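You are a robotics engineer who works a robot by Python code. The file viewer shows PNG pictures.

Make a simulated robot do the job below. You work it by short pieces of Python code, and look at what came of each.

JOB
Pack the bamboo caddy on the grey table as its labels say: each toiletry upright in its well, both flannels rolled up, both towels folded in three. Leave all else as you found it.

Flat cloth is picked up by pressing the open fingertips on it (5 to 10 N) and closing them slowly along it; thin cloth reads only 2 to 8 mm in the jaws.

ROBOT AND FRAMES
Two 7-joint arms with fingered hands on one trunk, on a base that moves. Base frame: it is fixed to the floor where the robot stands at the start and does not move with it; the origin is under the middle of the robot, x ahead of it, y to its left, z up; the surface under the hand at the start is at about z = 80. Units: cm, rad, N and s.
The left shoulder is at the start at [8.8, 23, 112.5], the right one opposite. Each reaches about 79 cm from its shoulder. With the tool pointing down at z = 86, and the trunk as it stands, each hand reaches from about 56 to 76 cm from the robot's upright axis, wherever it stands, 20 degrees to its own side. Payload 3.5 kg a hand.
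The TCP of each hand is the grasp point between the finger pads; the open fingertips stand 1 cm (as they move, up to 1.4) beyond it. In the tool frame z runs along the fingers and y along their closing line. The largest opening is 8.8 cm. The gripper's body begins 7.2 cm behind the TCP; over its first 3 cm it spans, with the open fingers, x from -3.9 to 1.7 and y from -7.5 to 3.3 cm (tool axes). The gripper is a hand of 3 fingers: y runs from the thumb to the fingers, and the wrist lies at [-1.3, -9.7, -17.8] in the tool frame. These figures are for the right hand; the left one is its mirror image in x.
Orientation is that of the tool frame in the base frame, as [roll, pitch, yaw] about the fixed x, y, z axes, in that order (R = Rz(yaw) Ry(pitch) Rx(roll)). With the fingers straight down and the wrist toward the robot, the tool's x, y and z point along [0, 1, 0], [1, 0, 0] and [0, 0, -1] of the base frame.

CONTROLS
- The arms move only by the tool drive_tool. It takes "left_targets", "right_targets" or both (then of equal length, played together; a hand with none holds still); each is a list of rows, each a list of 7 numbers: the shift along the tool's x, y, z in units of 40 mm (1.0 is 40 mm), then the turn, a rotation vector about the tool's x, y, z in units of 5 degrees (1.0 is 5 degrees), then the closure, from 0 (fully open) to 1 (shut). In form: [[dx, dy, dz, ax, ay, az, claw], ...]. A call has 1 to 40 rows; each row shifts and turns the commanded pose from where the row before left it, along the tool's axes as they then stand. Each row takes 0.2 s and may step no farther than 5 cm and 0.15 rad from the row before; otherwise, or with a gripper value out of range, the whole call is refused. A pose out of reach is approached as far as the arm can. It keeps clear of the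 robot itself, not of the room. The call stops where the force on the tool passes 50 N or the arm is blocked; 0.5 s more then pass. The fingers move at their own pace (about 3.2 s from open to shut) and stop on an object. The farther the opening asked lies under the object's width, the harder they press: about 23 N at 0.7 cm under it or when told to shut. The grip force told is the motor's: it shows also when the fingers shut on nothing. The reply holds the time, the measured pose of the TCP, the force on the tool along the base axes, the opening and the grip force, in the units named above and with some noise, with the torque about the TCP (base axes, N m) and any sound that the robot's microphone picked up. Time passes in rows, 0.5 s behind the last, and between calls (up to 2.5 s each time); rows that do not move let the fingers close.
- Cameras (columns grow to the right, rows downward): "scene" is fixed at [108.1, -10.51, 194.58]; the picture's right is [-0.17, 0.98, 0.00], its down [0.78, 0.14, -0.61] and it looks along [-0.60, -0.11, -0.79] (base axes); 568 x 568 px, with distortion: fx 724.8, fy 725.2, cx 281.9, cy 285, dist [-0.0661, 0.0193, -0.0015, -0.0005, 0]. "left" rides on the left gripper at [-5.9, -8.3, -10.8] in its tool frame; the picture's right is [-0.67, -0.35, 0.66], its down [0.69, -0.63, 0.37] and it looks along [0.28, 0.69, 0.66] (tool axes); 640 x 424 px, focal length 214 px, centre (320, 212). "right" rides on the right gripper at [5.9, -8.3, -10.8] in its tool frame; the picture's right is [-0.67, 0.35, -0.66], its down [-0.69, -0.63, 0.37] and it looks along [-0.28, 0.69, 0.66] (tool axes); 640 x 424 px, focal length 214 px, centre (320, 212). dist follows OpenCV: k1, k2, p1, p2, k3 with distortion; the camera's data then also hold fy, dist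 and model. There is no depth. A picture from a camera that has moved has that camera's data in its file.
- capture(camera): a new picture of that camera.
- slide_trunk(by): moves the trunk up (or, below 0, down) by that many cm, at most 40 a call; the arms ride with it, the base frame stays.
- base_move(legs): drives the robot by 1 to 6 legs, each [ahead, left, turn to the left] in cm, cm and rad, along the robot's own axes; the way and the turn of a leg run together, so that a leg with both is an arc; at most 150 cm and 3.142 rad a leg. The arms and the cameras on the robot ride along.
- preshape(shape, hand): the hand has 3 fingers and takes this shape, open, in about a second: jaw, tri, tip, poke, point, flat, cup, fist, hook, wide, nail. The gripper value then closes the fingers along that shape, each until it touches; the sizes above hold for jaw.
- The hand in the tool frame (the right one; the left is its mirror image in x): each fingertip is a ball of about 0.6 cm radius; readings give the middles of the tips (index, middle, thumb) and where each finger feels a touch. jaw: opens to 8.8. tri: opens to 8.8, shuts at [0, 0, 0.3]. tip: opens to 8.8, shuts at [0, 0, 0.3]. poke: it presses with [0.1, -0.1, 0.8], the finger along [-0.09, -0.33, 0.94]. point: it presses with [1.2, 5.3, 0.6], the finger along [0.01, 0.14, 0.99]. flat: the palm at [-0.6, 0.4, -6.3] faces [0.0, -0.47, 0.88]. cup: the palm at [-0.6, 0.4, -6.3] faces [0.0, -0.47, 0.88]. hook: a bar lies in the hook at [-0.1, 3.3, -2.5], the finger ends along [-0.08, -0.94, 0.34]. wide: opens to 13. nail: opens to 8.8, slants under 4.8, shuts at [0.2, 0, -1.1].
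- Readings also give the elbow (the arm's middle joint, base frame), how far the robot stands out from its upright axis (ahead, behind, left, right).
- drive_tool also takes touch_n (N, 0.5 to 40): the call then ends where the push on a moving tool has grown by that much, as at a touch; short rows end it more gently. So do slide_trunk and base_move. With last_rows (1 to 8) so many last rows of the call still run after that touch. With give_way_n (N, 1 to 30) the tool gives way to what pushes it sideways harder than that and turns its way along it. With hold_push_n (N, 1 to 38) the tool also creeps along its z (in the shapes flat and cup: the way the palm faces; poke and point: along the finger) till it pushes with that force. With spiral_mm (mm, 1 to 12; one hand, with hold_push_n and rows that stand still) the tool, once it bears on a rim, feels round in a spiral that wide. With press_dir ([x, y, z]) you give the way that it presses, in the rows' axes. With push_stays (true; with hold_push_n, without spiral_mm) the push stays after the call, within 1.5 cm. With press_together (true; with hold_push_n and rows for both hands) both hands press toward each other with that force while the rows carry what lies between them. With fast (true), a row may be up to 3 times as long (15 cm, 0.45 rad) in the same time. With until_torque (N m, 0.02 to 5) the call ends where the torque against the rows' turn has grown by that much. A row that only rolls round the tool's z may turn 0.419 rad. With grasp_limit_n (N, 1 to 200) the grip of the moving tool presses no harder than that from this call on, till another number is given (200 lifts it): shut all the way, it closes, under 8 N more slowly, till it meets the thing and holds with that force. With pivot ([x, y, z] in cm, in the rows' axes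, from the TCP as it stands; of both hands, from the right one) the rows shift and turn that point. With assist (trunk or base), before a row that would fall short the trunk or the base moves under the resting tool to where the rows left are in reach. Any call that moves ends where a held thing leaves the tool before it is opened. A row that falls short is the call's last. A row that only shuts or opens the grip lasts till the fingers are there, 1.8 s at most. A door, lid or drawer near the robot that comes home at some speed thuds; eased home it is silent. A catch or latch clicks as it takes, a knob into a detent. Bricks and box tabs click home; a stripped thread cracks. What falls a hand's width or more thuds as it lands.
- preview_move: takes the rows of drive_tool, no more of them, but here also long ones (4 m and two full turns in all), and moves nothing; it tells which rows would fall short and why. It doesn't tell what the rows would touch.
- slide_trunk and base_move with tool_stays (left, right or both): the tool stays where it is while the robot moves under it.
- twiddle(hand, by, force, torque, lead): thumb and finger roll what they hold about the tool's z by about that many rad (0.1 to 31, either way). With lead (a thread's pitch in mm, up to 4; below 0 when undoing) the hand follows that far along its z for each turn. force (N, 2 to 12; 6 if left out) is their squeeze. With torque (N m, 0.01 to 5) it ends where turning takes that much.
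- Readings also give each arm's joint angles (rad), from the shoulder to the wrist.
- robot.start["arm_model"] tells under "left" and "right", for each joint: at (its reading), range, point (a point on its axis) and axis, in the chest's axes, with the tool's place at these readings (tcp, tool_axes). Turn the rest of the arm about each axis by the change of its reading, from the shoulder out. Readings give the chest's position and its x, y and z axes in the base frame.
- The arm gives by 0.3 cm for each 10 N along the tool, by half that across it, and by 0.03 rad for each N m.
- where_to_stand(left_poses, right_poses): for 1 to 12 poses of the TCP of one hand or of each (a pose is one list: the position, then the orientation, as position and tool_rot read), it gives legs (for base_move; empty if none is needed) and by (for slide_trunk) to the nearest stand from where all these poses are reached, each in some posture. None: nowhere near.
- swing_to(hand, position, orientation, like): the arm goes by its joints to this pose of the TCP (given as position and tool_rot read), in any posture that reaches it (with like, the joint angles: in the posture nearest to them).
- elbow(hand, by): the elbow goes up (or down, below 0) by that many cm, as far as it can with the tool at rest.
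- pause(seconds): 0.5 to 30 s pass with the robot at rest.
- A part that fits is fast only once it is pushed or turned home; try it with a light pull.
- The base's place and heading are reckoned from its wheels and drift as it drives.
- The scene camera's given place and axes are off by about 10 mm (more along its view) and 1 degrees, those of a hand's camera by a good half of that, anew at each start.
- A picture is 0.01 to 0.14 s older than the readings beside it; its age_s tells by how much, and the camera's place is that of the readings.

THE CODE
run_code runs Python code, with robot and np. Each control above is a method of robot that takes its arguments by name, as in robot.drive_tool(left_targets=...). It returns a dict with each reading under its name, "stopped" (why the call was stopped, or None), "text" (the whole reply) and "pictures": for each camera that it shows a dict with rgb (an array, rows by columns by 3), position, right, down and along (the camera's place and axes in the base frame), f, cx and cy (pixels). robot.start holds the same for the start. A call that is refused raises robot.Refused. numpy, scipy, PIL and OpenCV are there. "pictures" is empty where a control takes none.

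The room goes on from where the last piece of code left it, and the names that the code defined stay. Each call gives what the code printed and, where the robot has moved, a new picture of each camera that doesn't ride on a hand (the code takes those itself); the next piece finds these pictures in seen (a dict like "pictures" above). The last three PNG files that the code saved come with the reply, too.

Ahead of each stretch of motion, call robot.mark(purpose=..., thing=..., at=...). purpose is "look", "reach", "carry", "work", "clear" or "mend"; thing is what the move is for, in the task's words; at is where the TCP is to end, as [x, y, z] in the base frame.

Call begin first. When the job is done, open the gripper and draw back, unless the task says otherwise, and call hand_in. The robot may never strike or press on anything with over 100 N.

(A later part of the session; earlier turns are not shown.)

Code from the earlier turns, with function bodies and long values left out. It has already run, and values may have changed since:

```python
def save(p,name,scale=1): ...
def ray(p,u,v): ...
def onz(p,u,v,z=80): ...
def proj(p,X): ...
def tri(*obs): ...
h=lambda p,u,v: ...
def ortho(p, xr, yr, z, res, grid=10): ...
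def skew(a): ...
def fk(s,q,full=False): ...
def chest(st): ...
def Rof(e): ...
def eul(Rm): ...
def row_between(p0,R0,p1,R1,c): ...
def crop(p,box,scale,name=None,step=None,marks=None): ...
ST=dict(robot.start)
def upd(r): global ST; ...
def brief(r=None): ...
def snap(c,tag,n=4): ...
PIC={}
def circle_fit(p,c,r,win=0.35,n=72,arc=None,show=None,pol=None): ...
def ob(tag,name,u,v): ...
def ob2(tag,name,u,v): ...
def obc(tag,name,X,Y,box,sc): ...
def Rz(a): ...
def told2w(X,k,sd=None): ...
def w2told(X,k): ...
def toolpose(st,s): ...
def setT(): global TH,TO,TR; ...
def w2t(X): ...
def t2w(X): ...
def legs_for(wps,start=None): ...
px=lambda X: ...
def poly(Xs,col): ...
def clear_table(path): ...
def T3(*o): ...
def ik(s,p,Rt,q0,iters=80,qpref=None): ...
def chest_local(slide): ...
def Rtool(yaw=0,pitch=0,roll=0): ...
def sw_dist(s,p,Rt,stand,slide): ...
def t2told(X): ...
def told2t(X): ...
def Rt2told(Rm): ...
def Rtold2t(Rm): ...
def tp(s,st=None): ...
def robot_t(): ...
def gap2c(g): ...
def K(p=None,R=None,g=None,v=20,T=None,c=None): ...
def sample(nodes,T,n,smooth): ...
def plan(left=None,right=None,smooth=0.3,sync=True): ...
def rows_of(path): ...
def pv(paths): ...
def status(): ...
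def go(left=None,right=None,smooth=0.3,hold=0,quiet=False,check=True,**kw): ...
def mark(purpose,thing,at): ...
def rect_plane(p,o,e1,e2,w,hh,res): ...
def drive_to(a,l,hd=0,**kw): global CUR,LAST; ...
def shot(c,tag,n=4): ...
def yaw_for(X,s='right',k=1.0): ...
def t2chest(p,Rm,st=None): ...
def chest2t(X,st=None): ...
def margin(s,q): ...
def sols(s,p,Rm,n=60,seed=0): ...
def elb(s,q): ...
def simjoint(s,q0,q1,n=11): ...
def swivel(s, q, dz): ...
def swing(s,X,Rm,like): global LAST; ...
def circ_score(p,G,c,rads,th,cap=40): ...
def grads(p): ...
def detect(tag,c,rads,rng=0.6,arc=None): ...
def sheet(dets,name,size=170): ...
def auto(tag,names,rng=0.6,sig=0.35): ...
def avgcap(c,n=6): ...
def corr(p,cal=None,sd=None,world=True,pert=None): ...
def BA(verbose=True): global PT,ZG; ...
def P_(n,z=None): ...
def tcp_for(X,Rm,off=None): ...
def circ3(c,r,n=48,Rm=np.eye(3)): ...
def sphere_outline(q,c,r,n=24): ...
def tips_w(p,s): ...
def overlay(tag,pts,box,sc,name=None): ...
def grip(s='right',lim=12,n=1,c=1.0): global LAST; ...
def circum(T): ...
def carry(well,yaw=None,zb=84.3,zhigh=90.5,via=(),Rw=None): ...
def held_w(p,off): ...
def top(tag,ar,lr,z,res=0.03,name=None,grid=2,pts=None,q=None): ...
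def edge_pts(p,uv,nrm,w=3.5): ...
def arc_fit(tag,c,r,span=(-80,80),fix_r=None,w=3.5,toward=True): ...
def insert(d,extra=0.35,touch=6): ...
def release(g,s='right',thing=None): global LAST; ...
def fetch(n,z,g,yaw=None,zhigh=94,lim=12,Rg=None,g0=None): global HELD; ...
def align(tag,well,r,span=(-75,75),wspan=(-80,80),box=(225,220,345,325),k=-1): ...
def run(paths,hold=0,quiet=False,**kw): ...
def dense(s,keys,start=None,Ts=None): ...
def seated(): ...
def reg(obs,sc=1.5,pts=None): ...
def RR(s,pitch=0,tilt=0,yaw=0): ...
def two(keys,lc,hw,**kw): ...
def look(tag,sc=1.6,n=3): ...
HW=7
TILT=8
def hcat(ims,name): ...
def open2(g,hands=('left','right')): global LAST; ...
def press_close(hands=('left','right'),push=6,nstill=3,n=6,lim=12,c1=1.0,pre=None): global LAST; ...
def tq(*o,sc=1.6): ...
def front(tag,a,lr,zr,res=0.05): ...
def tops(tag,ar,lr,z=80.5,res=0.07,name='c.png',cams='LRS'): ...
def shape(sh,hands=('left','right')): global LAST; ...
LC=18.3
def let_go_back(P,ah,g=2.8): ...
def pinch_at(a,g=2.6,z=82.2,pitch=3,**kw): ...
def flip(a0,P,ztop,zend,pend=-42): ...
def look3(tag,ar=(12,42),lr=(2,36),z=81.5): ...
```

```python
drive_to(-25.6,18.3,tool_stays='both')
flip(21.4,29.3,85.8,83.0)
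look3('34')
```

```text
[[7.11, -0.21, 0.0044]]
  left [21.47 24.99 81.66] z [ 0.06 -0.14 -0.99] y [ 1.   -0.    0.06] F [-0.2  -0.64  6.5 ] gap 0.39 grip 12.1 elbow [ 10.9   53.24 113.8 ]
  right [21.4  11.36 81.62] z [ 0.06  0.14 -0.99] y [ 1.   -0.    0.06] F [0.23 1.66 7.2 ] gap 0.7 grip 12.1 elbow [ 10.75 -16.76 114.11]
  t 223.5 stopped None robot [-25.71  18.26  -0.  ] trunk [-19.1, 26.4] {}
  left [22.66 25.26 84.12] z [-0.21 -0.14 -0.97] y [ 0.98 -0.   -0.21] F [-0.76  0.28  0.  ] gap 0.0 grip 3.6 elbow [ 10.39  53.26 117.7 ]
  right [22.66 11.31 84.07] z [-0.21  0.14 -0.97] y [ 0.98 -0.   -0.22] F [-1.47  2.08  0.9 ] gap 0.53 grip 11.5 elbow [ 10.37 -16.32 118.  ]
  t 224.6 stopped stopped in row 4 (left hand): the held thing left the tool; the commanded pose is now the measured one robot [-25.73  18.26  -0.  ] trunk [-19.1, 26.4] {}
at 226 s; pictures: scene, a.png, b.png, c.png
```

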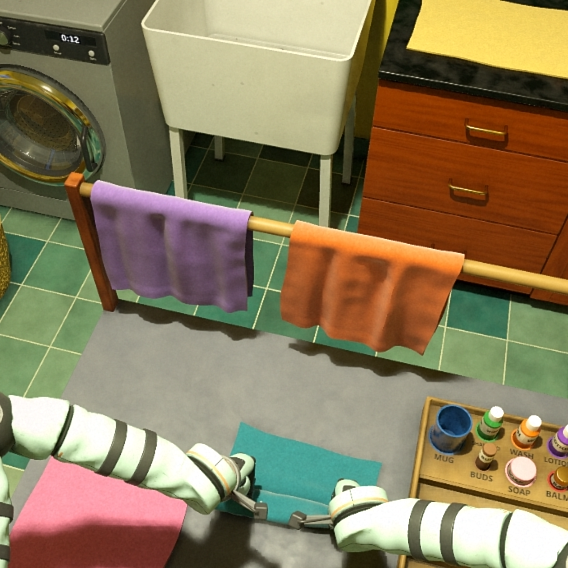

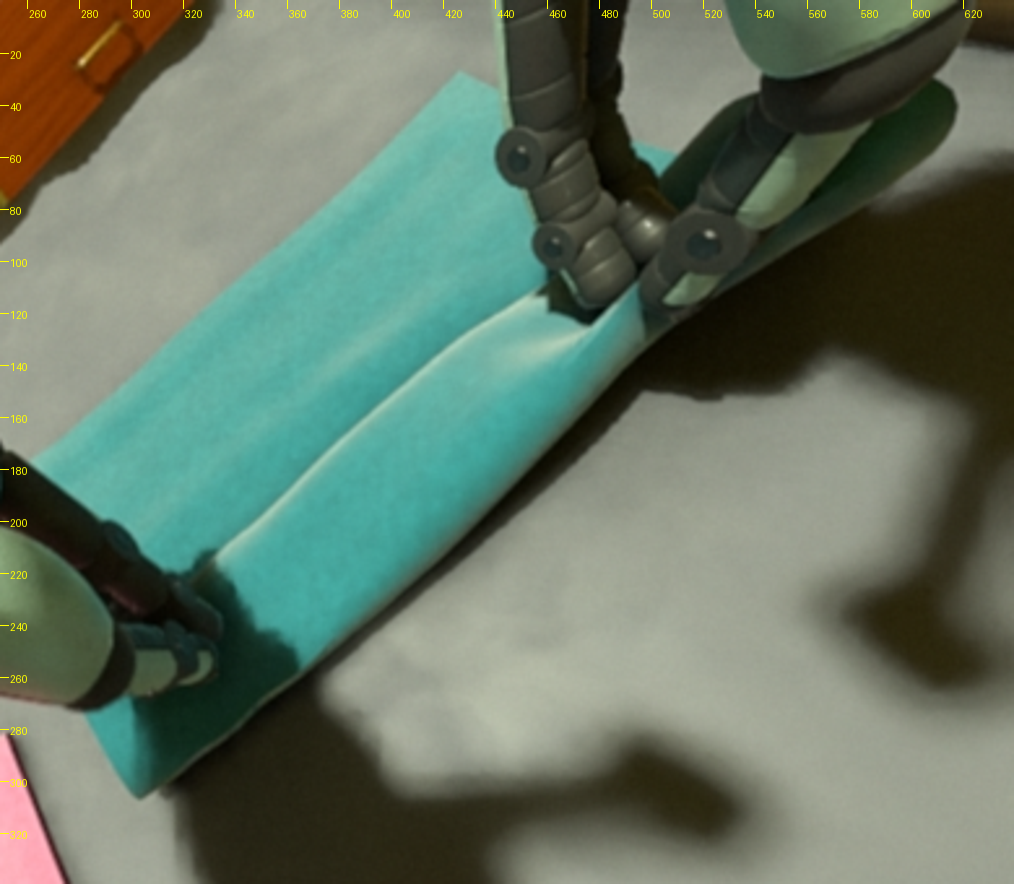

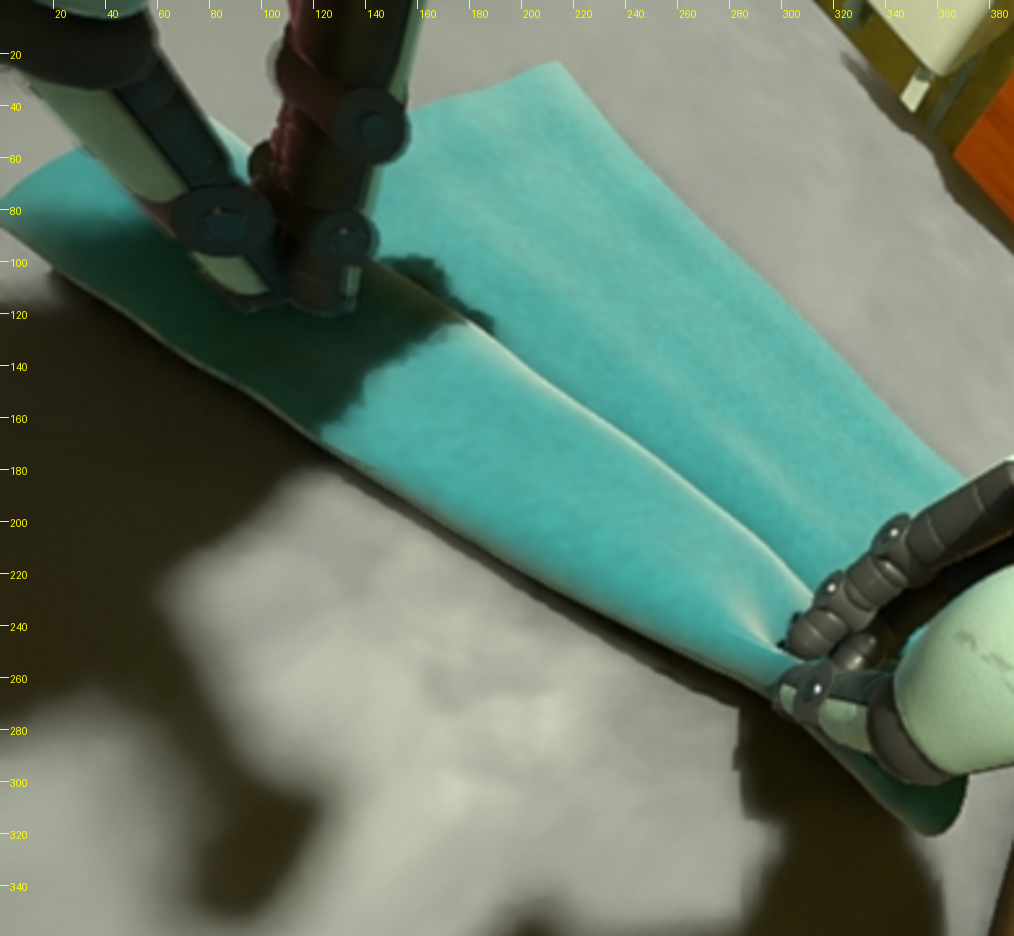

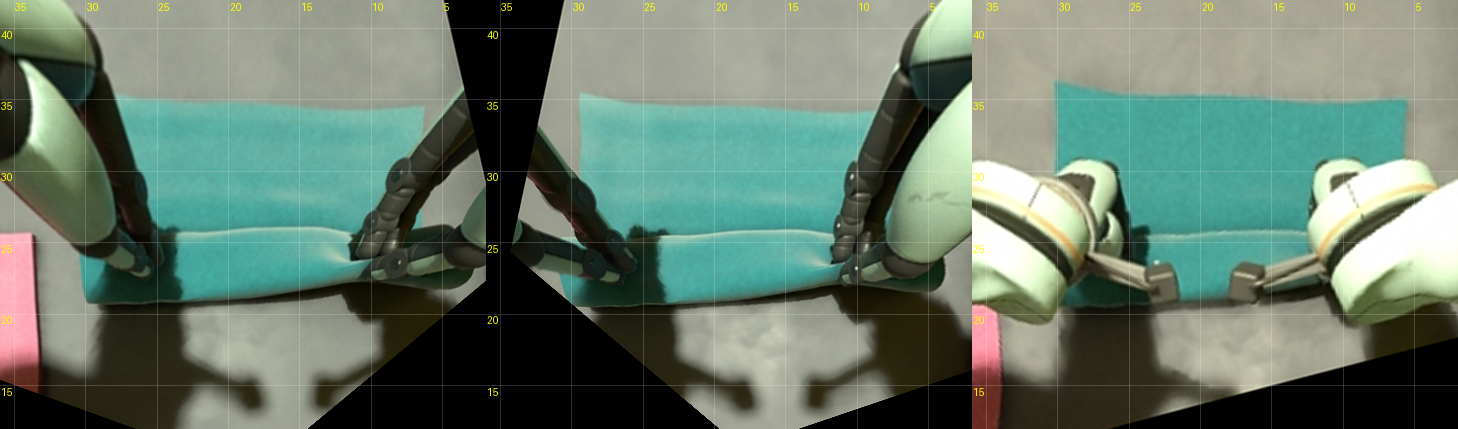

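```python
mark('mend','teal flannel',[21.8,LC+HW,81.6])
Rl=RR('left',3,TILT)
go(left=[K([21.8,LC+HW,84.4],Rl,g=3.4,T=1.1),K([21.8,LC+HW,82.3],Rl,v=5)],smooth=0.2,quiet=True);print(ST['left_finger_gap'])
press_close(hands=('left',),nstill=5,n=6,lim=15)
print(ST['left_fingertips'])
look3('35')
```

```text
3.39
  left [21.88 25.13 81.66] z [ 0.05 -0.14 -0.99] y [ 1.   -0.    0.06] F [ 2.9  -1.54  7.  ] gap 1.29 grip 15.2 elbow [ 10.9   53.24 114.  ]
  right [22.61 11.29 84.09] z [-0.21  0.14 -0.97] y [ 0.98 -0.   -0.21] F [-1.3   2.32  0.8 ] gap 0.53 grip 12.4 elbow [ 10.39 -16.42 118.  ]
  t 231.9 stopped None robot [-25.73  18.26  -0.  ] trunk [-19.1, 26.4] {'left_mean force': [-2.15, 1.64, 4.65], 'right_mean force': [0.95, -2.46, 0.87]}
[[-0.5, 1.11, 0.28], [0.9, 1.19, 0.25], [-0.18, -0.4, 0.01]]
at 232 s; pictures: scene, a.png, b.png, c.png
```

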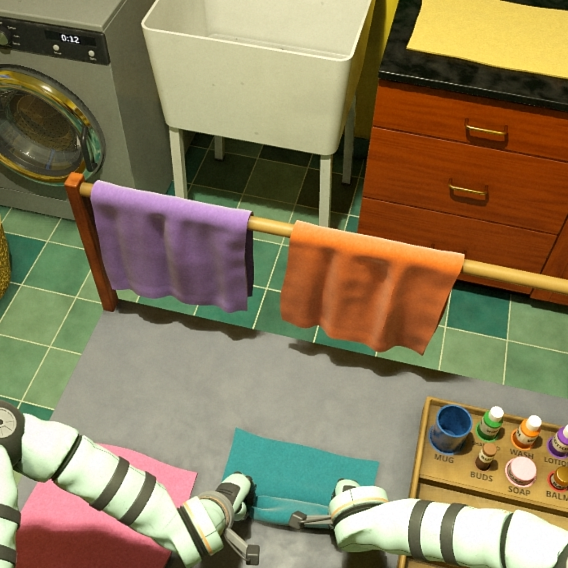

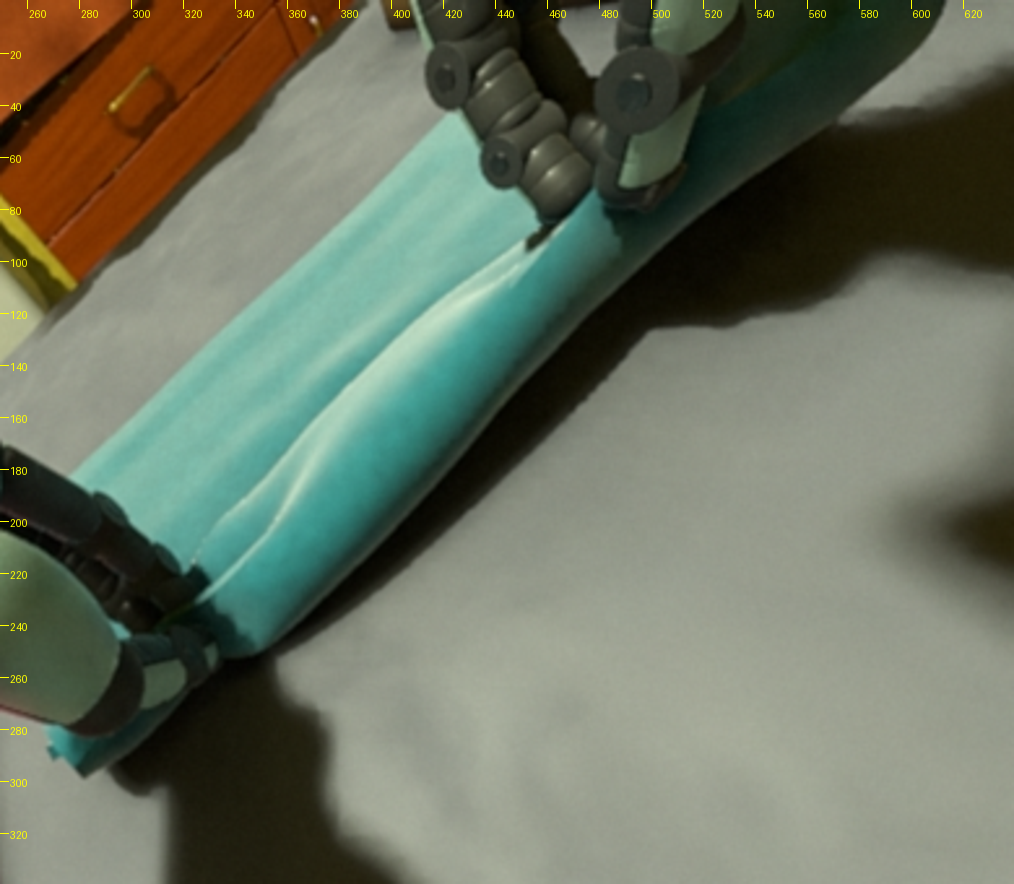

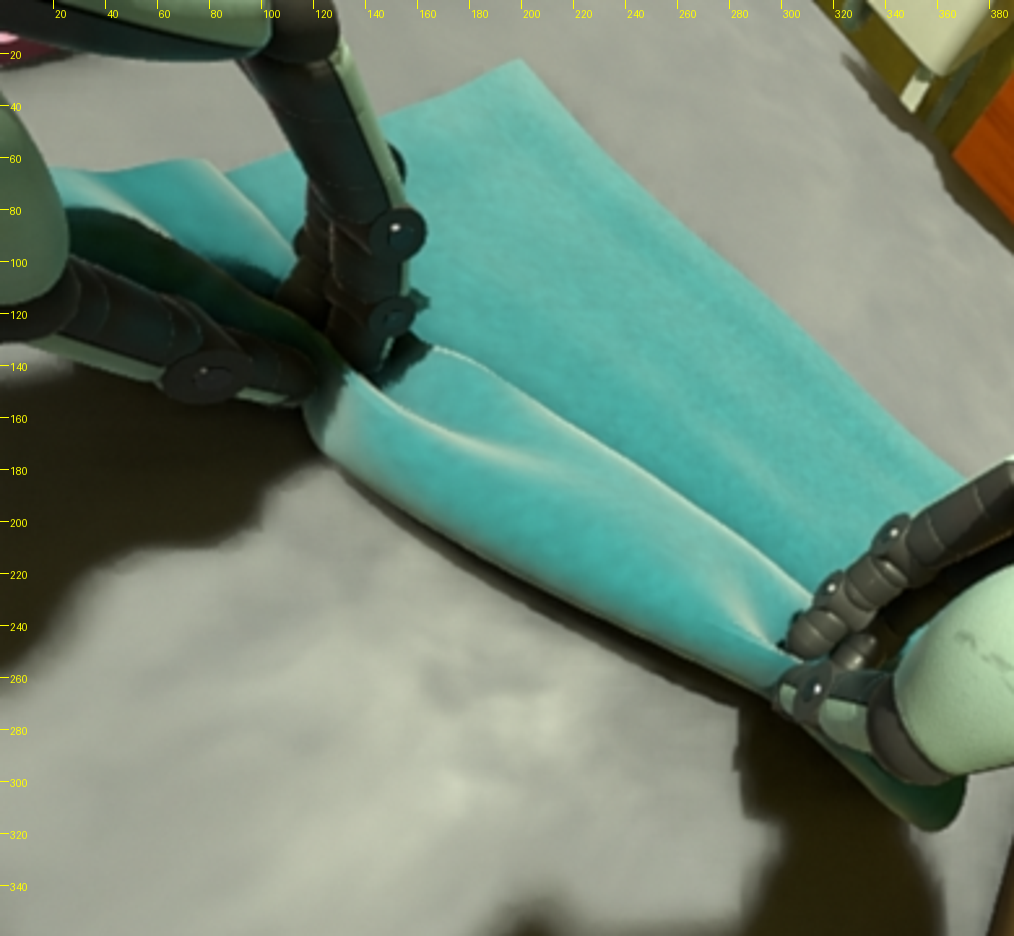

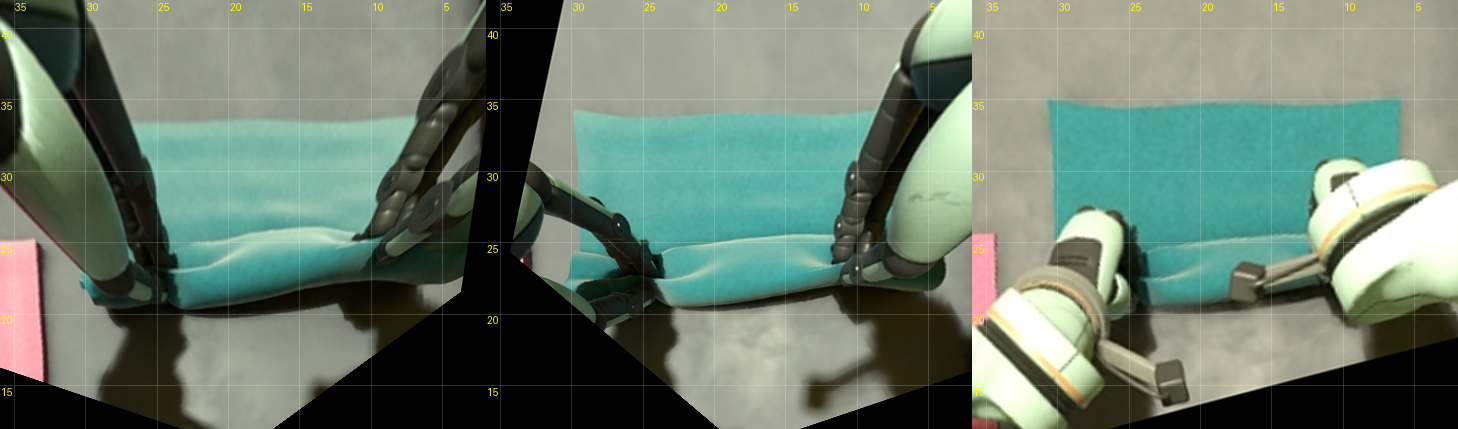

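```python
def two2(kl,kr):
    return {s:[K([k[0],LC+sg*HW,k[1]],RR(s,k[2],TILT),g=k[3],v=k[4]) for k in ks] for s,sg,ks in(('left',1,kl),('right',-1,kr))}
mark('work','teal flannel',[28.4,LC,83])
go(**two2([(22.5,83.8,-12,0,5),(24.2,85.2,-28,0,5),(26.4,84.6,-40,0,5),(28.0,83.2,-42,0,4)],[(22.7,84.1,-13,0,5),(24.5,85.6,-28,0,5),(27.0,84.9,-40,0,5),(28.7,83.2,-42,0,4)]),smooth=0.25,hold=1)
look3('36')
```

```text
left [27.99 25.37 82.86] z [-0.66 -0.14 -0.73] y [ 0.74  0.   -0.67] F [ 1.04 -0.74  1.7 ] gap 0.78 grip 15.0 elbow [ 12.56  47.64 112.9 ]
  right [28.69 11.33 83.2 ] z [-0.66  0.14 -0.74] y [ 0.74  0.   -0.67] F [-1.95  2.51  2.7 ] gap 0.48 grip 12.1 elbow [ 12.65 -10.56 112.9 ]
  t 234.9 stopped None robot [-25.73  18.26  -0.  ] trunk [-19.1, 26.4] {}
at 235 s; pictures: scene, a.png, b.png, c.png
```

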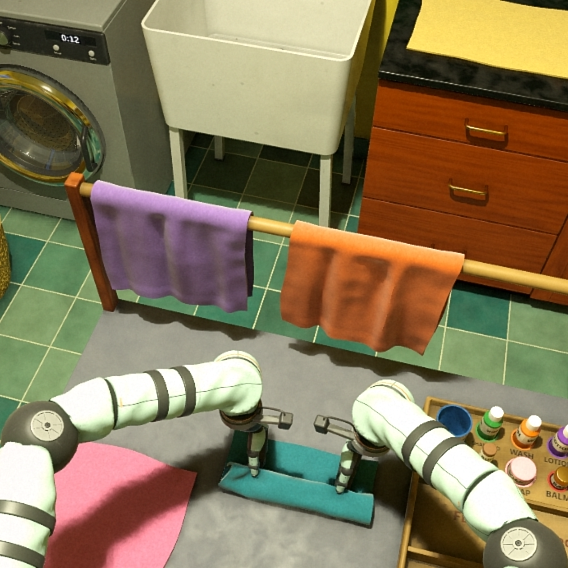

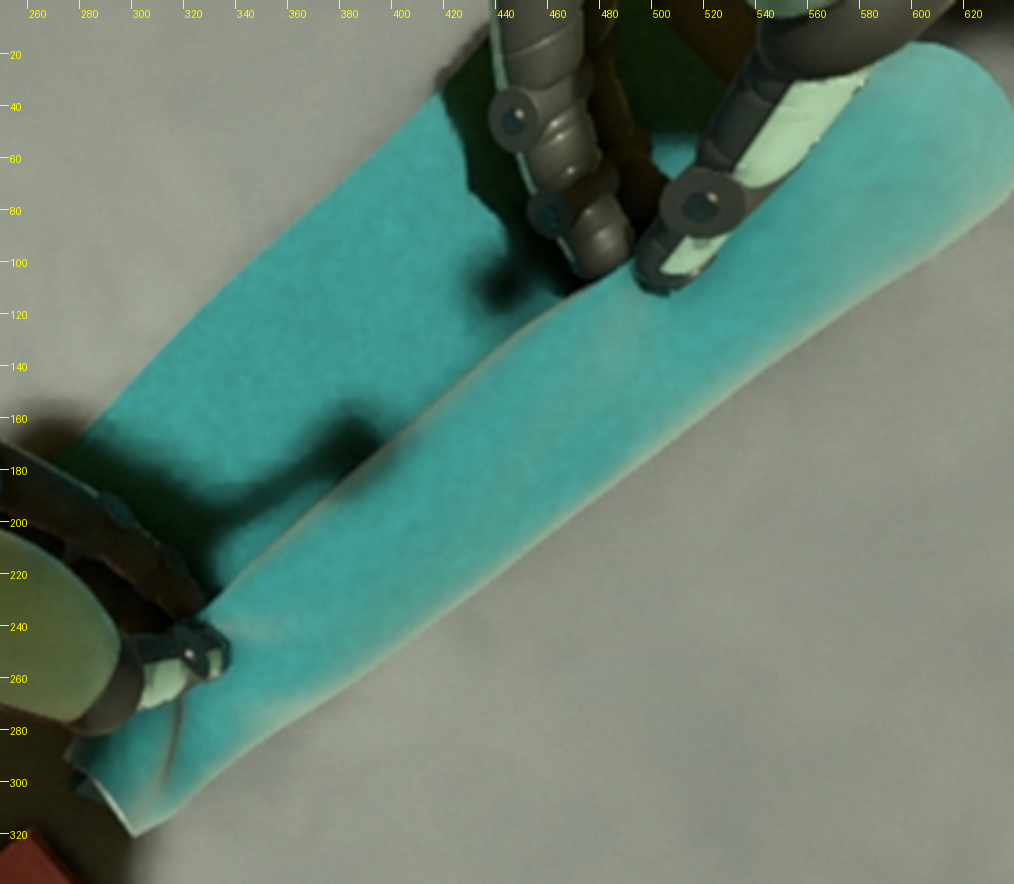

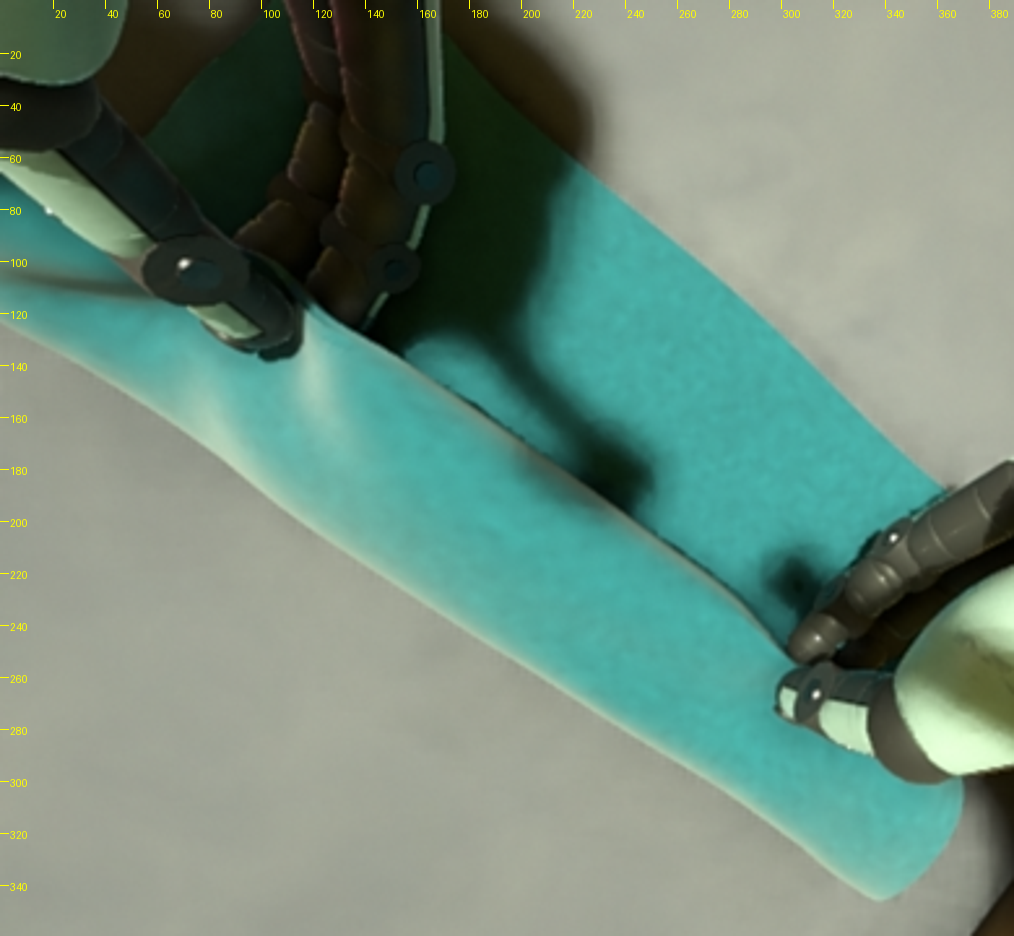

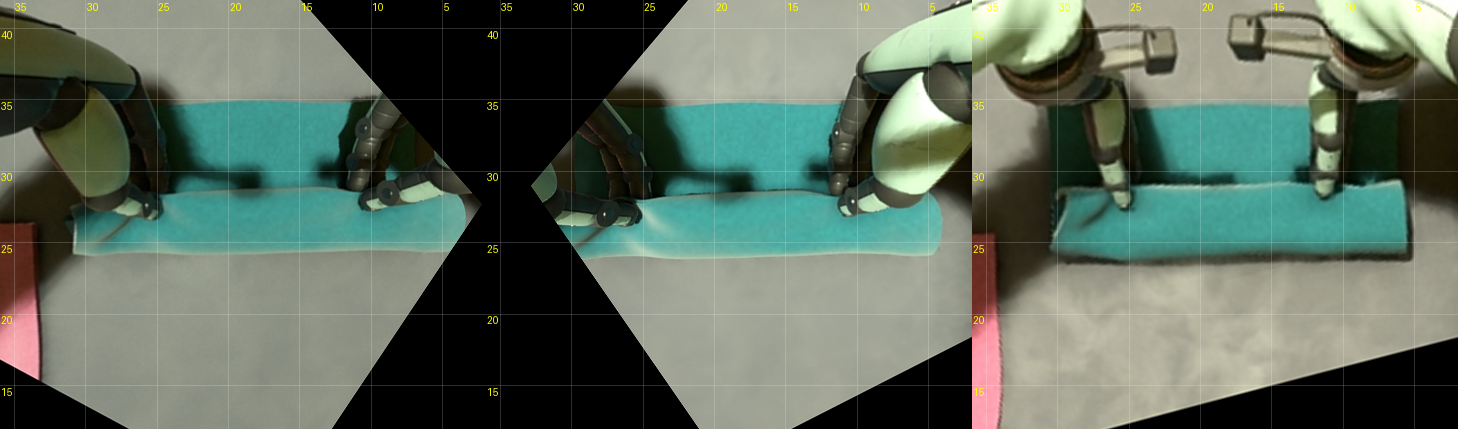

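```python
def let_go_back(ah,g=3.0,zh=85.2):
    ks={}
    for s,sg in(('left',1),('right',-1)):
        p,Rm=tp(s);ks[s]=[K(p+[.1,0,.2],Rm,g=2.0,T=0.5),K(p+[.6,0,2],RR(s,-36,TILT),v=6),K([ah,LC+sg*HW,zh],RR(s,3,TILT),g=g,v=10)]
    go(**ks,smooth=0.3,hold=1)
mark('clear','teal flannel',[25,LC,85.2])
let_go_back(25.0)
look3('37')
```

```text
left [24.96 25.28 85.17] z [ 0.06 -0.14 -0.99] y [1.   0.   0.06] F [-0.62 -1.73  0.5 ] gap 2.83 grip 0.1 elbow [ 10.49  52.67 118.2 ]
  right [25.02 11.25 85.25] z [ 0.05  0.14 -0.99] y [ 1.   -0.    0.05] F [0.24 2.17 1.3 ] gap 2.91 grip 0.0 elbow [ 10.45 -16.2  118.3 ]
  t 238.1 stopped None robot [-25.73  18.26  -0.  ] trunk [-19.1, 26.4] {}
at 238 s; pictures: scene, a.png, b.png, c.png
```

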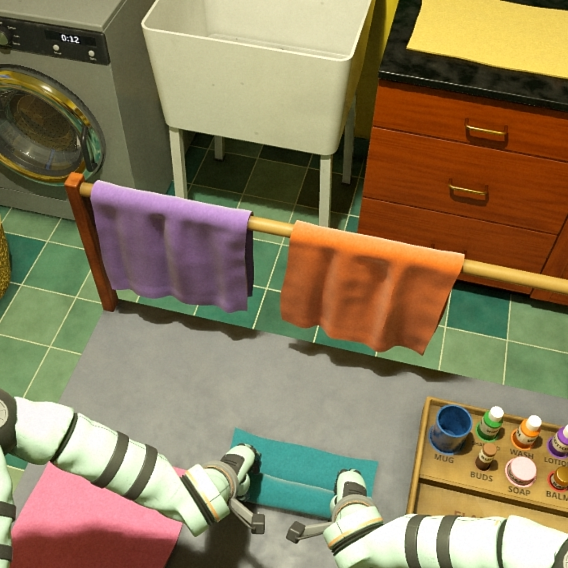

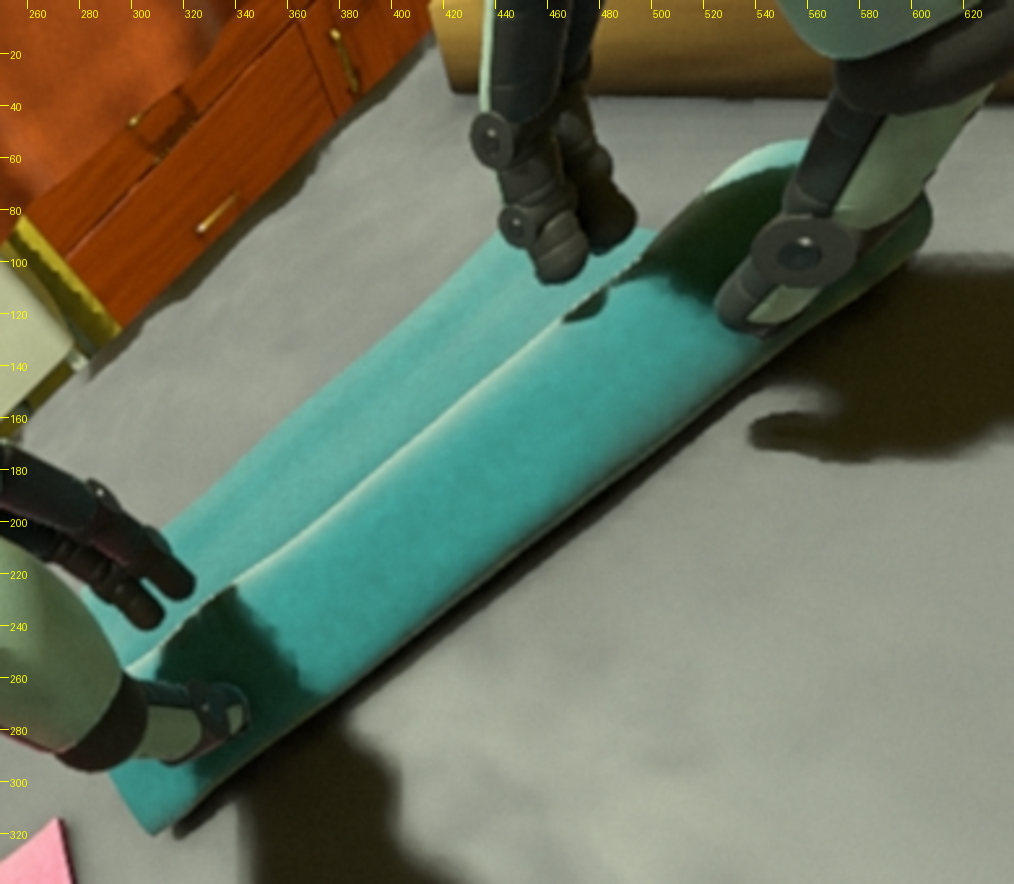

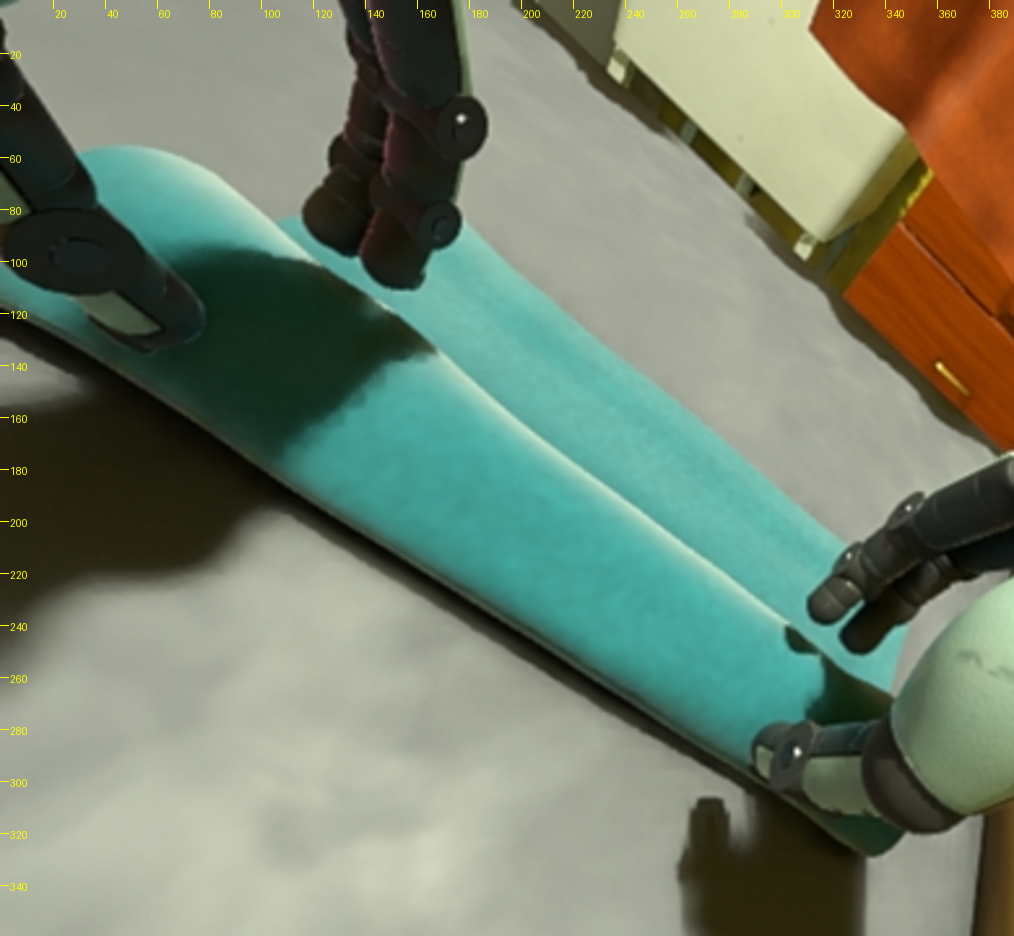

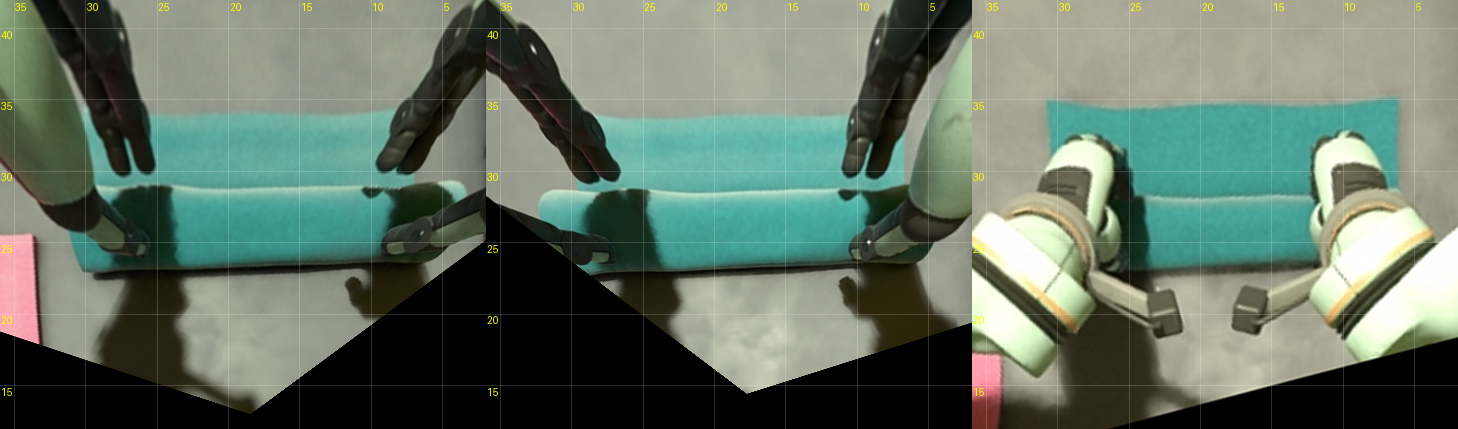

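```python
def pinch2(al,ar,g=3.2,z=82.6,pitch=3,**kw):
    go(**two2([(al,z+1.4,pitch,g,6),(al,z,pitch,g,4)],[(ar,z+1.4,pitch,g,6),(ar,z,pitch,g,4)]),smooth=0.2,quiet=True);press_close(nstill=kw.pop('nstill',6),n=kw.pop('n',6),lim=15,**kw)
def flip2(Pl,Pr,ztop,zend,pend=-42):
    out=[]
    for s,P in(('left',Pl),('right',Pr)):
        p=tp(s)[0];a0,z0=p[0],p[2];ks=[]
        for f in(0.2,0.4,0.6,0.8,1.0):
            th=np.pi*f;ks.append(((a0+P)/2-(P-a0)/2*np.cos(th),z0+(zend-z0)*f+(ztop-(z0+zend)/2)*np.sin(th)+0.3,pend*min(1,f*1.25),0,5))
        out.append(ks)
    go(**two2(*out),smooth=0.25,hold=1)
mark('work','teal flannel',[31,LC,83])
pinch2(24.2,24.6)
flip2(31.0,31.2,85.6,82.9)
look3('38')
```

```text
left [24.24 25.15 81.88] z [ 0.05 -0.14 -0.99] y [1.   0.   0.05] F [ 0.1  -0.59  5.5 ] gap 0.87 grip 14.8 elbow [ 11.09  52.16 115.7 ]
  right [24.67 11.49 81.83] z [ 0.06  0.14 -0.99] y [ 1.   -0.    0.06] F [0.1  0.62 5.8 ] gap 1.01 grip 15.0 elbow [ 11.08 -15.69 115.3 ]
  t 244.0 stopped None robot [-25.73  18.26  -0.  ] trunk [-19.1, 26.4] {'left_mean force': [0.58, 0.12, 3.86], 'right_mean force': [0.57, -0.54, 3.87]}
  left [31.03 25.28 83.03] z [-0.66 -0.14 -0.73] y [ 0.74 -0.   -0.67] F [1.41 0.64 0.8 ] gap 0.36 grip 15.2 elbow [ 13.02  44.88 112.2 ]
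  right [31.29 11.31 82.98] z [-0.67  0.14 -0.73] y [ 0.74  0.   -0.67] F [-2.83  1.14  2.8 ] gap 0.53 grip 15.3 elbow [ 13.03  -8.06 111.9 ]
  t 247.2 stopped None robot [-25.73  18.26  -0.  ] trunk [-19.1, 26.4] {}
at 247 s; pictures: scene, a.png, b.png, c.png
```

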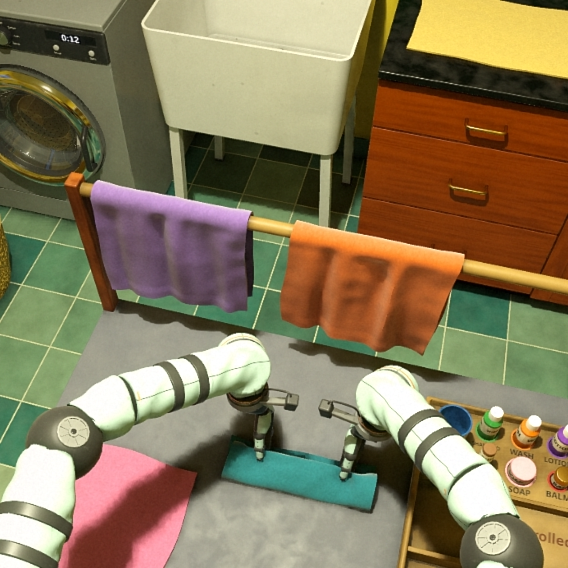

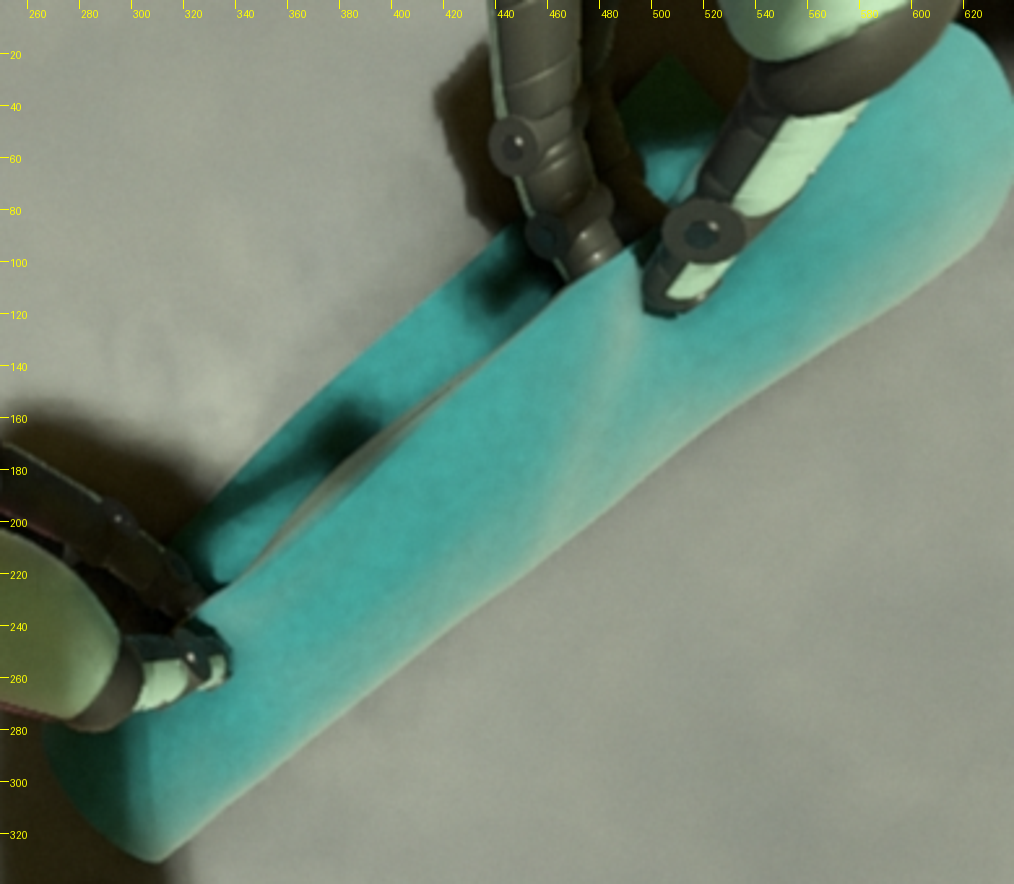

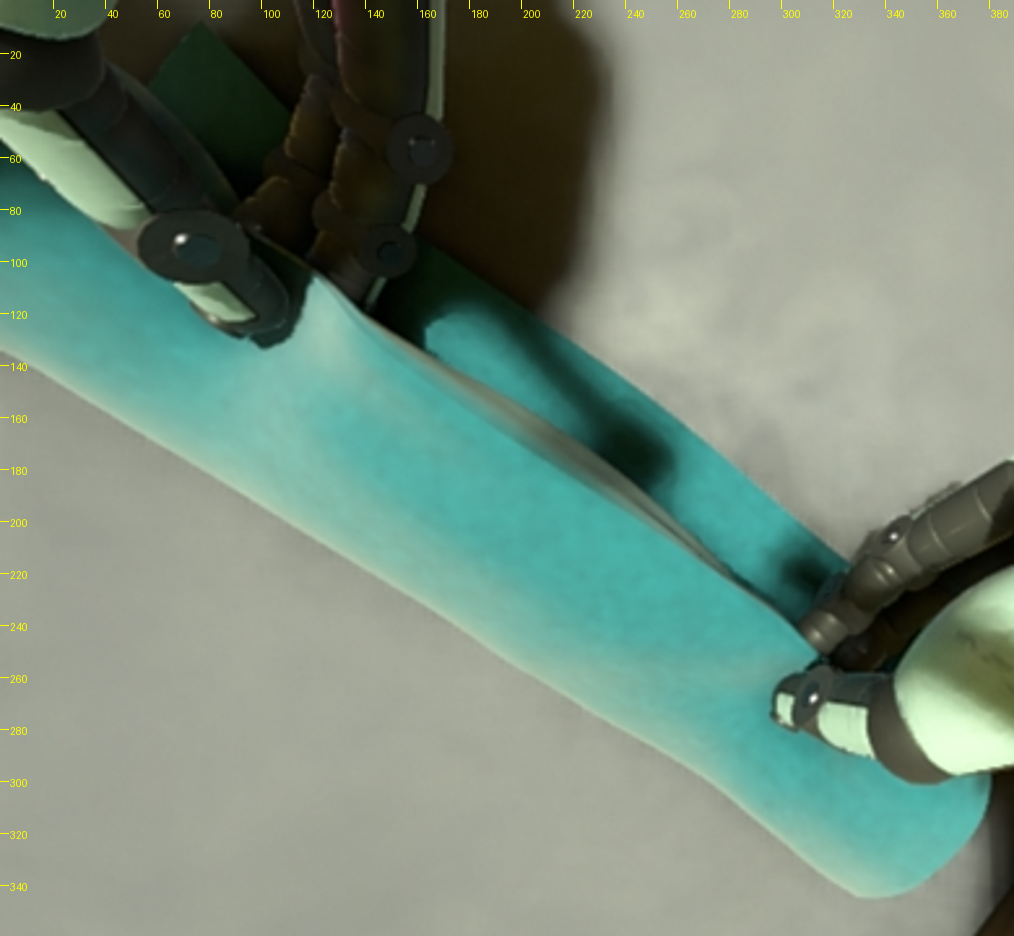

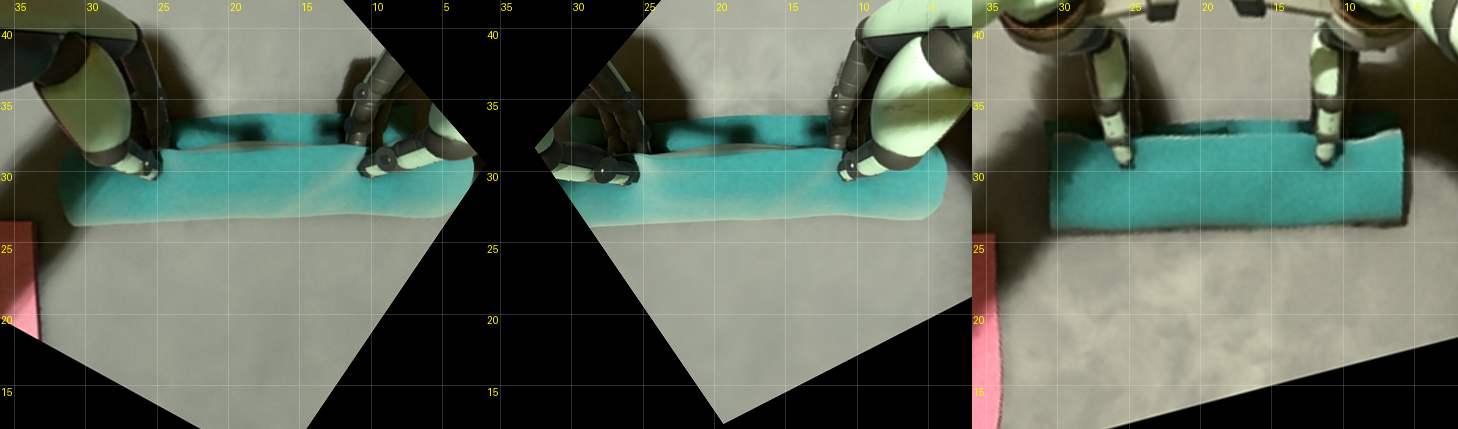

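```python
mark('clear','teal flannel',[28,LC,86])
let_go_back(27.5,g=3.4,zh=86)
look3('39',ar=(18,40),z=82)
```

```text
left [27.48 25.3  85.97] z [ 0.05 -0.14 -0.99] y [1.   0.   0.05] F [ 0.41 -0.03 -0.6 ] gap 3.44 grip 0.0 elbow [ 10.55  51.15 120.5 ]
  right [27.53 11.26 85.8 ] z [ 0.05  0.14 -0.99] y [1.   0.   0.05] F [-0.85 -0.35  0.1 ] gap 3.47 grip 0.0 elbow [ 10.49 -14.57 120.4 ]
  t 250.9 stopped None robot [-25.73  18.26  -0.  ] trunk [-19.1, 26.4] {}
at 251 s; pictures: scene, a.png, b.png, c.png
```

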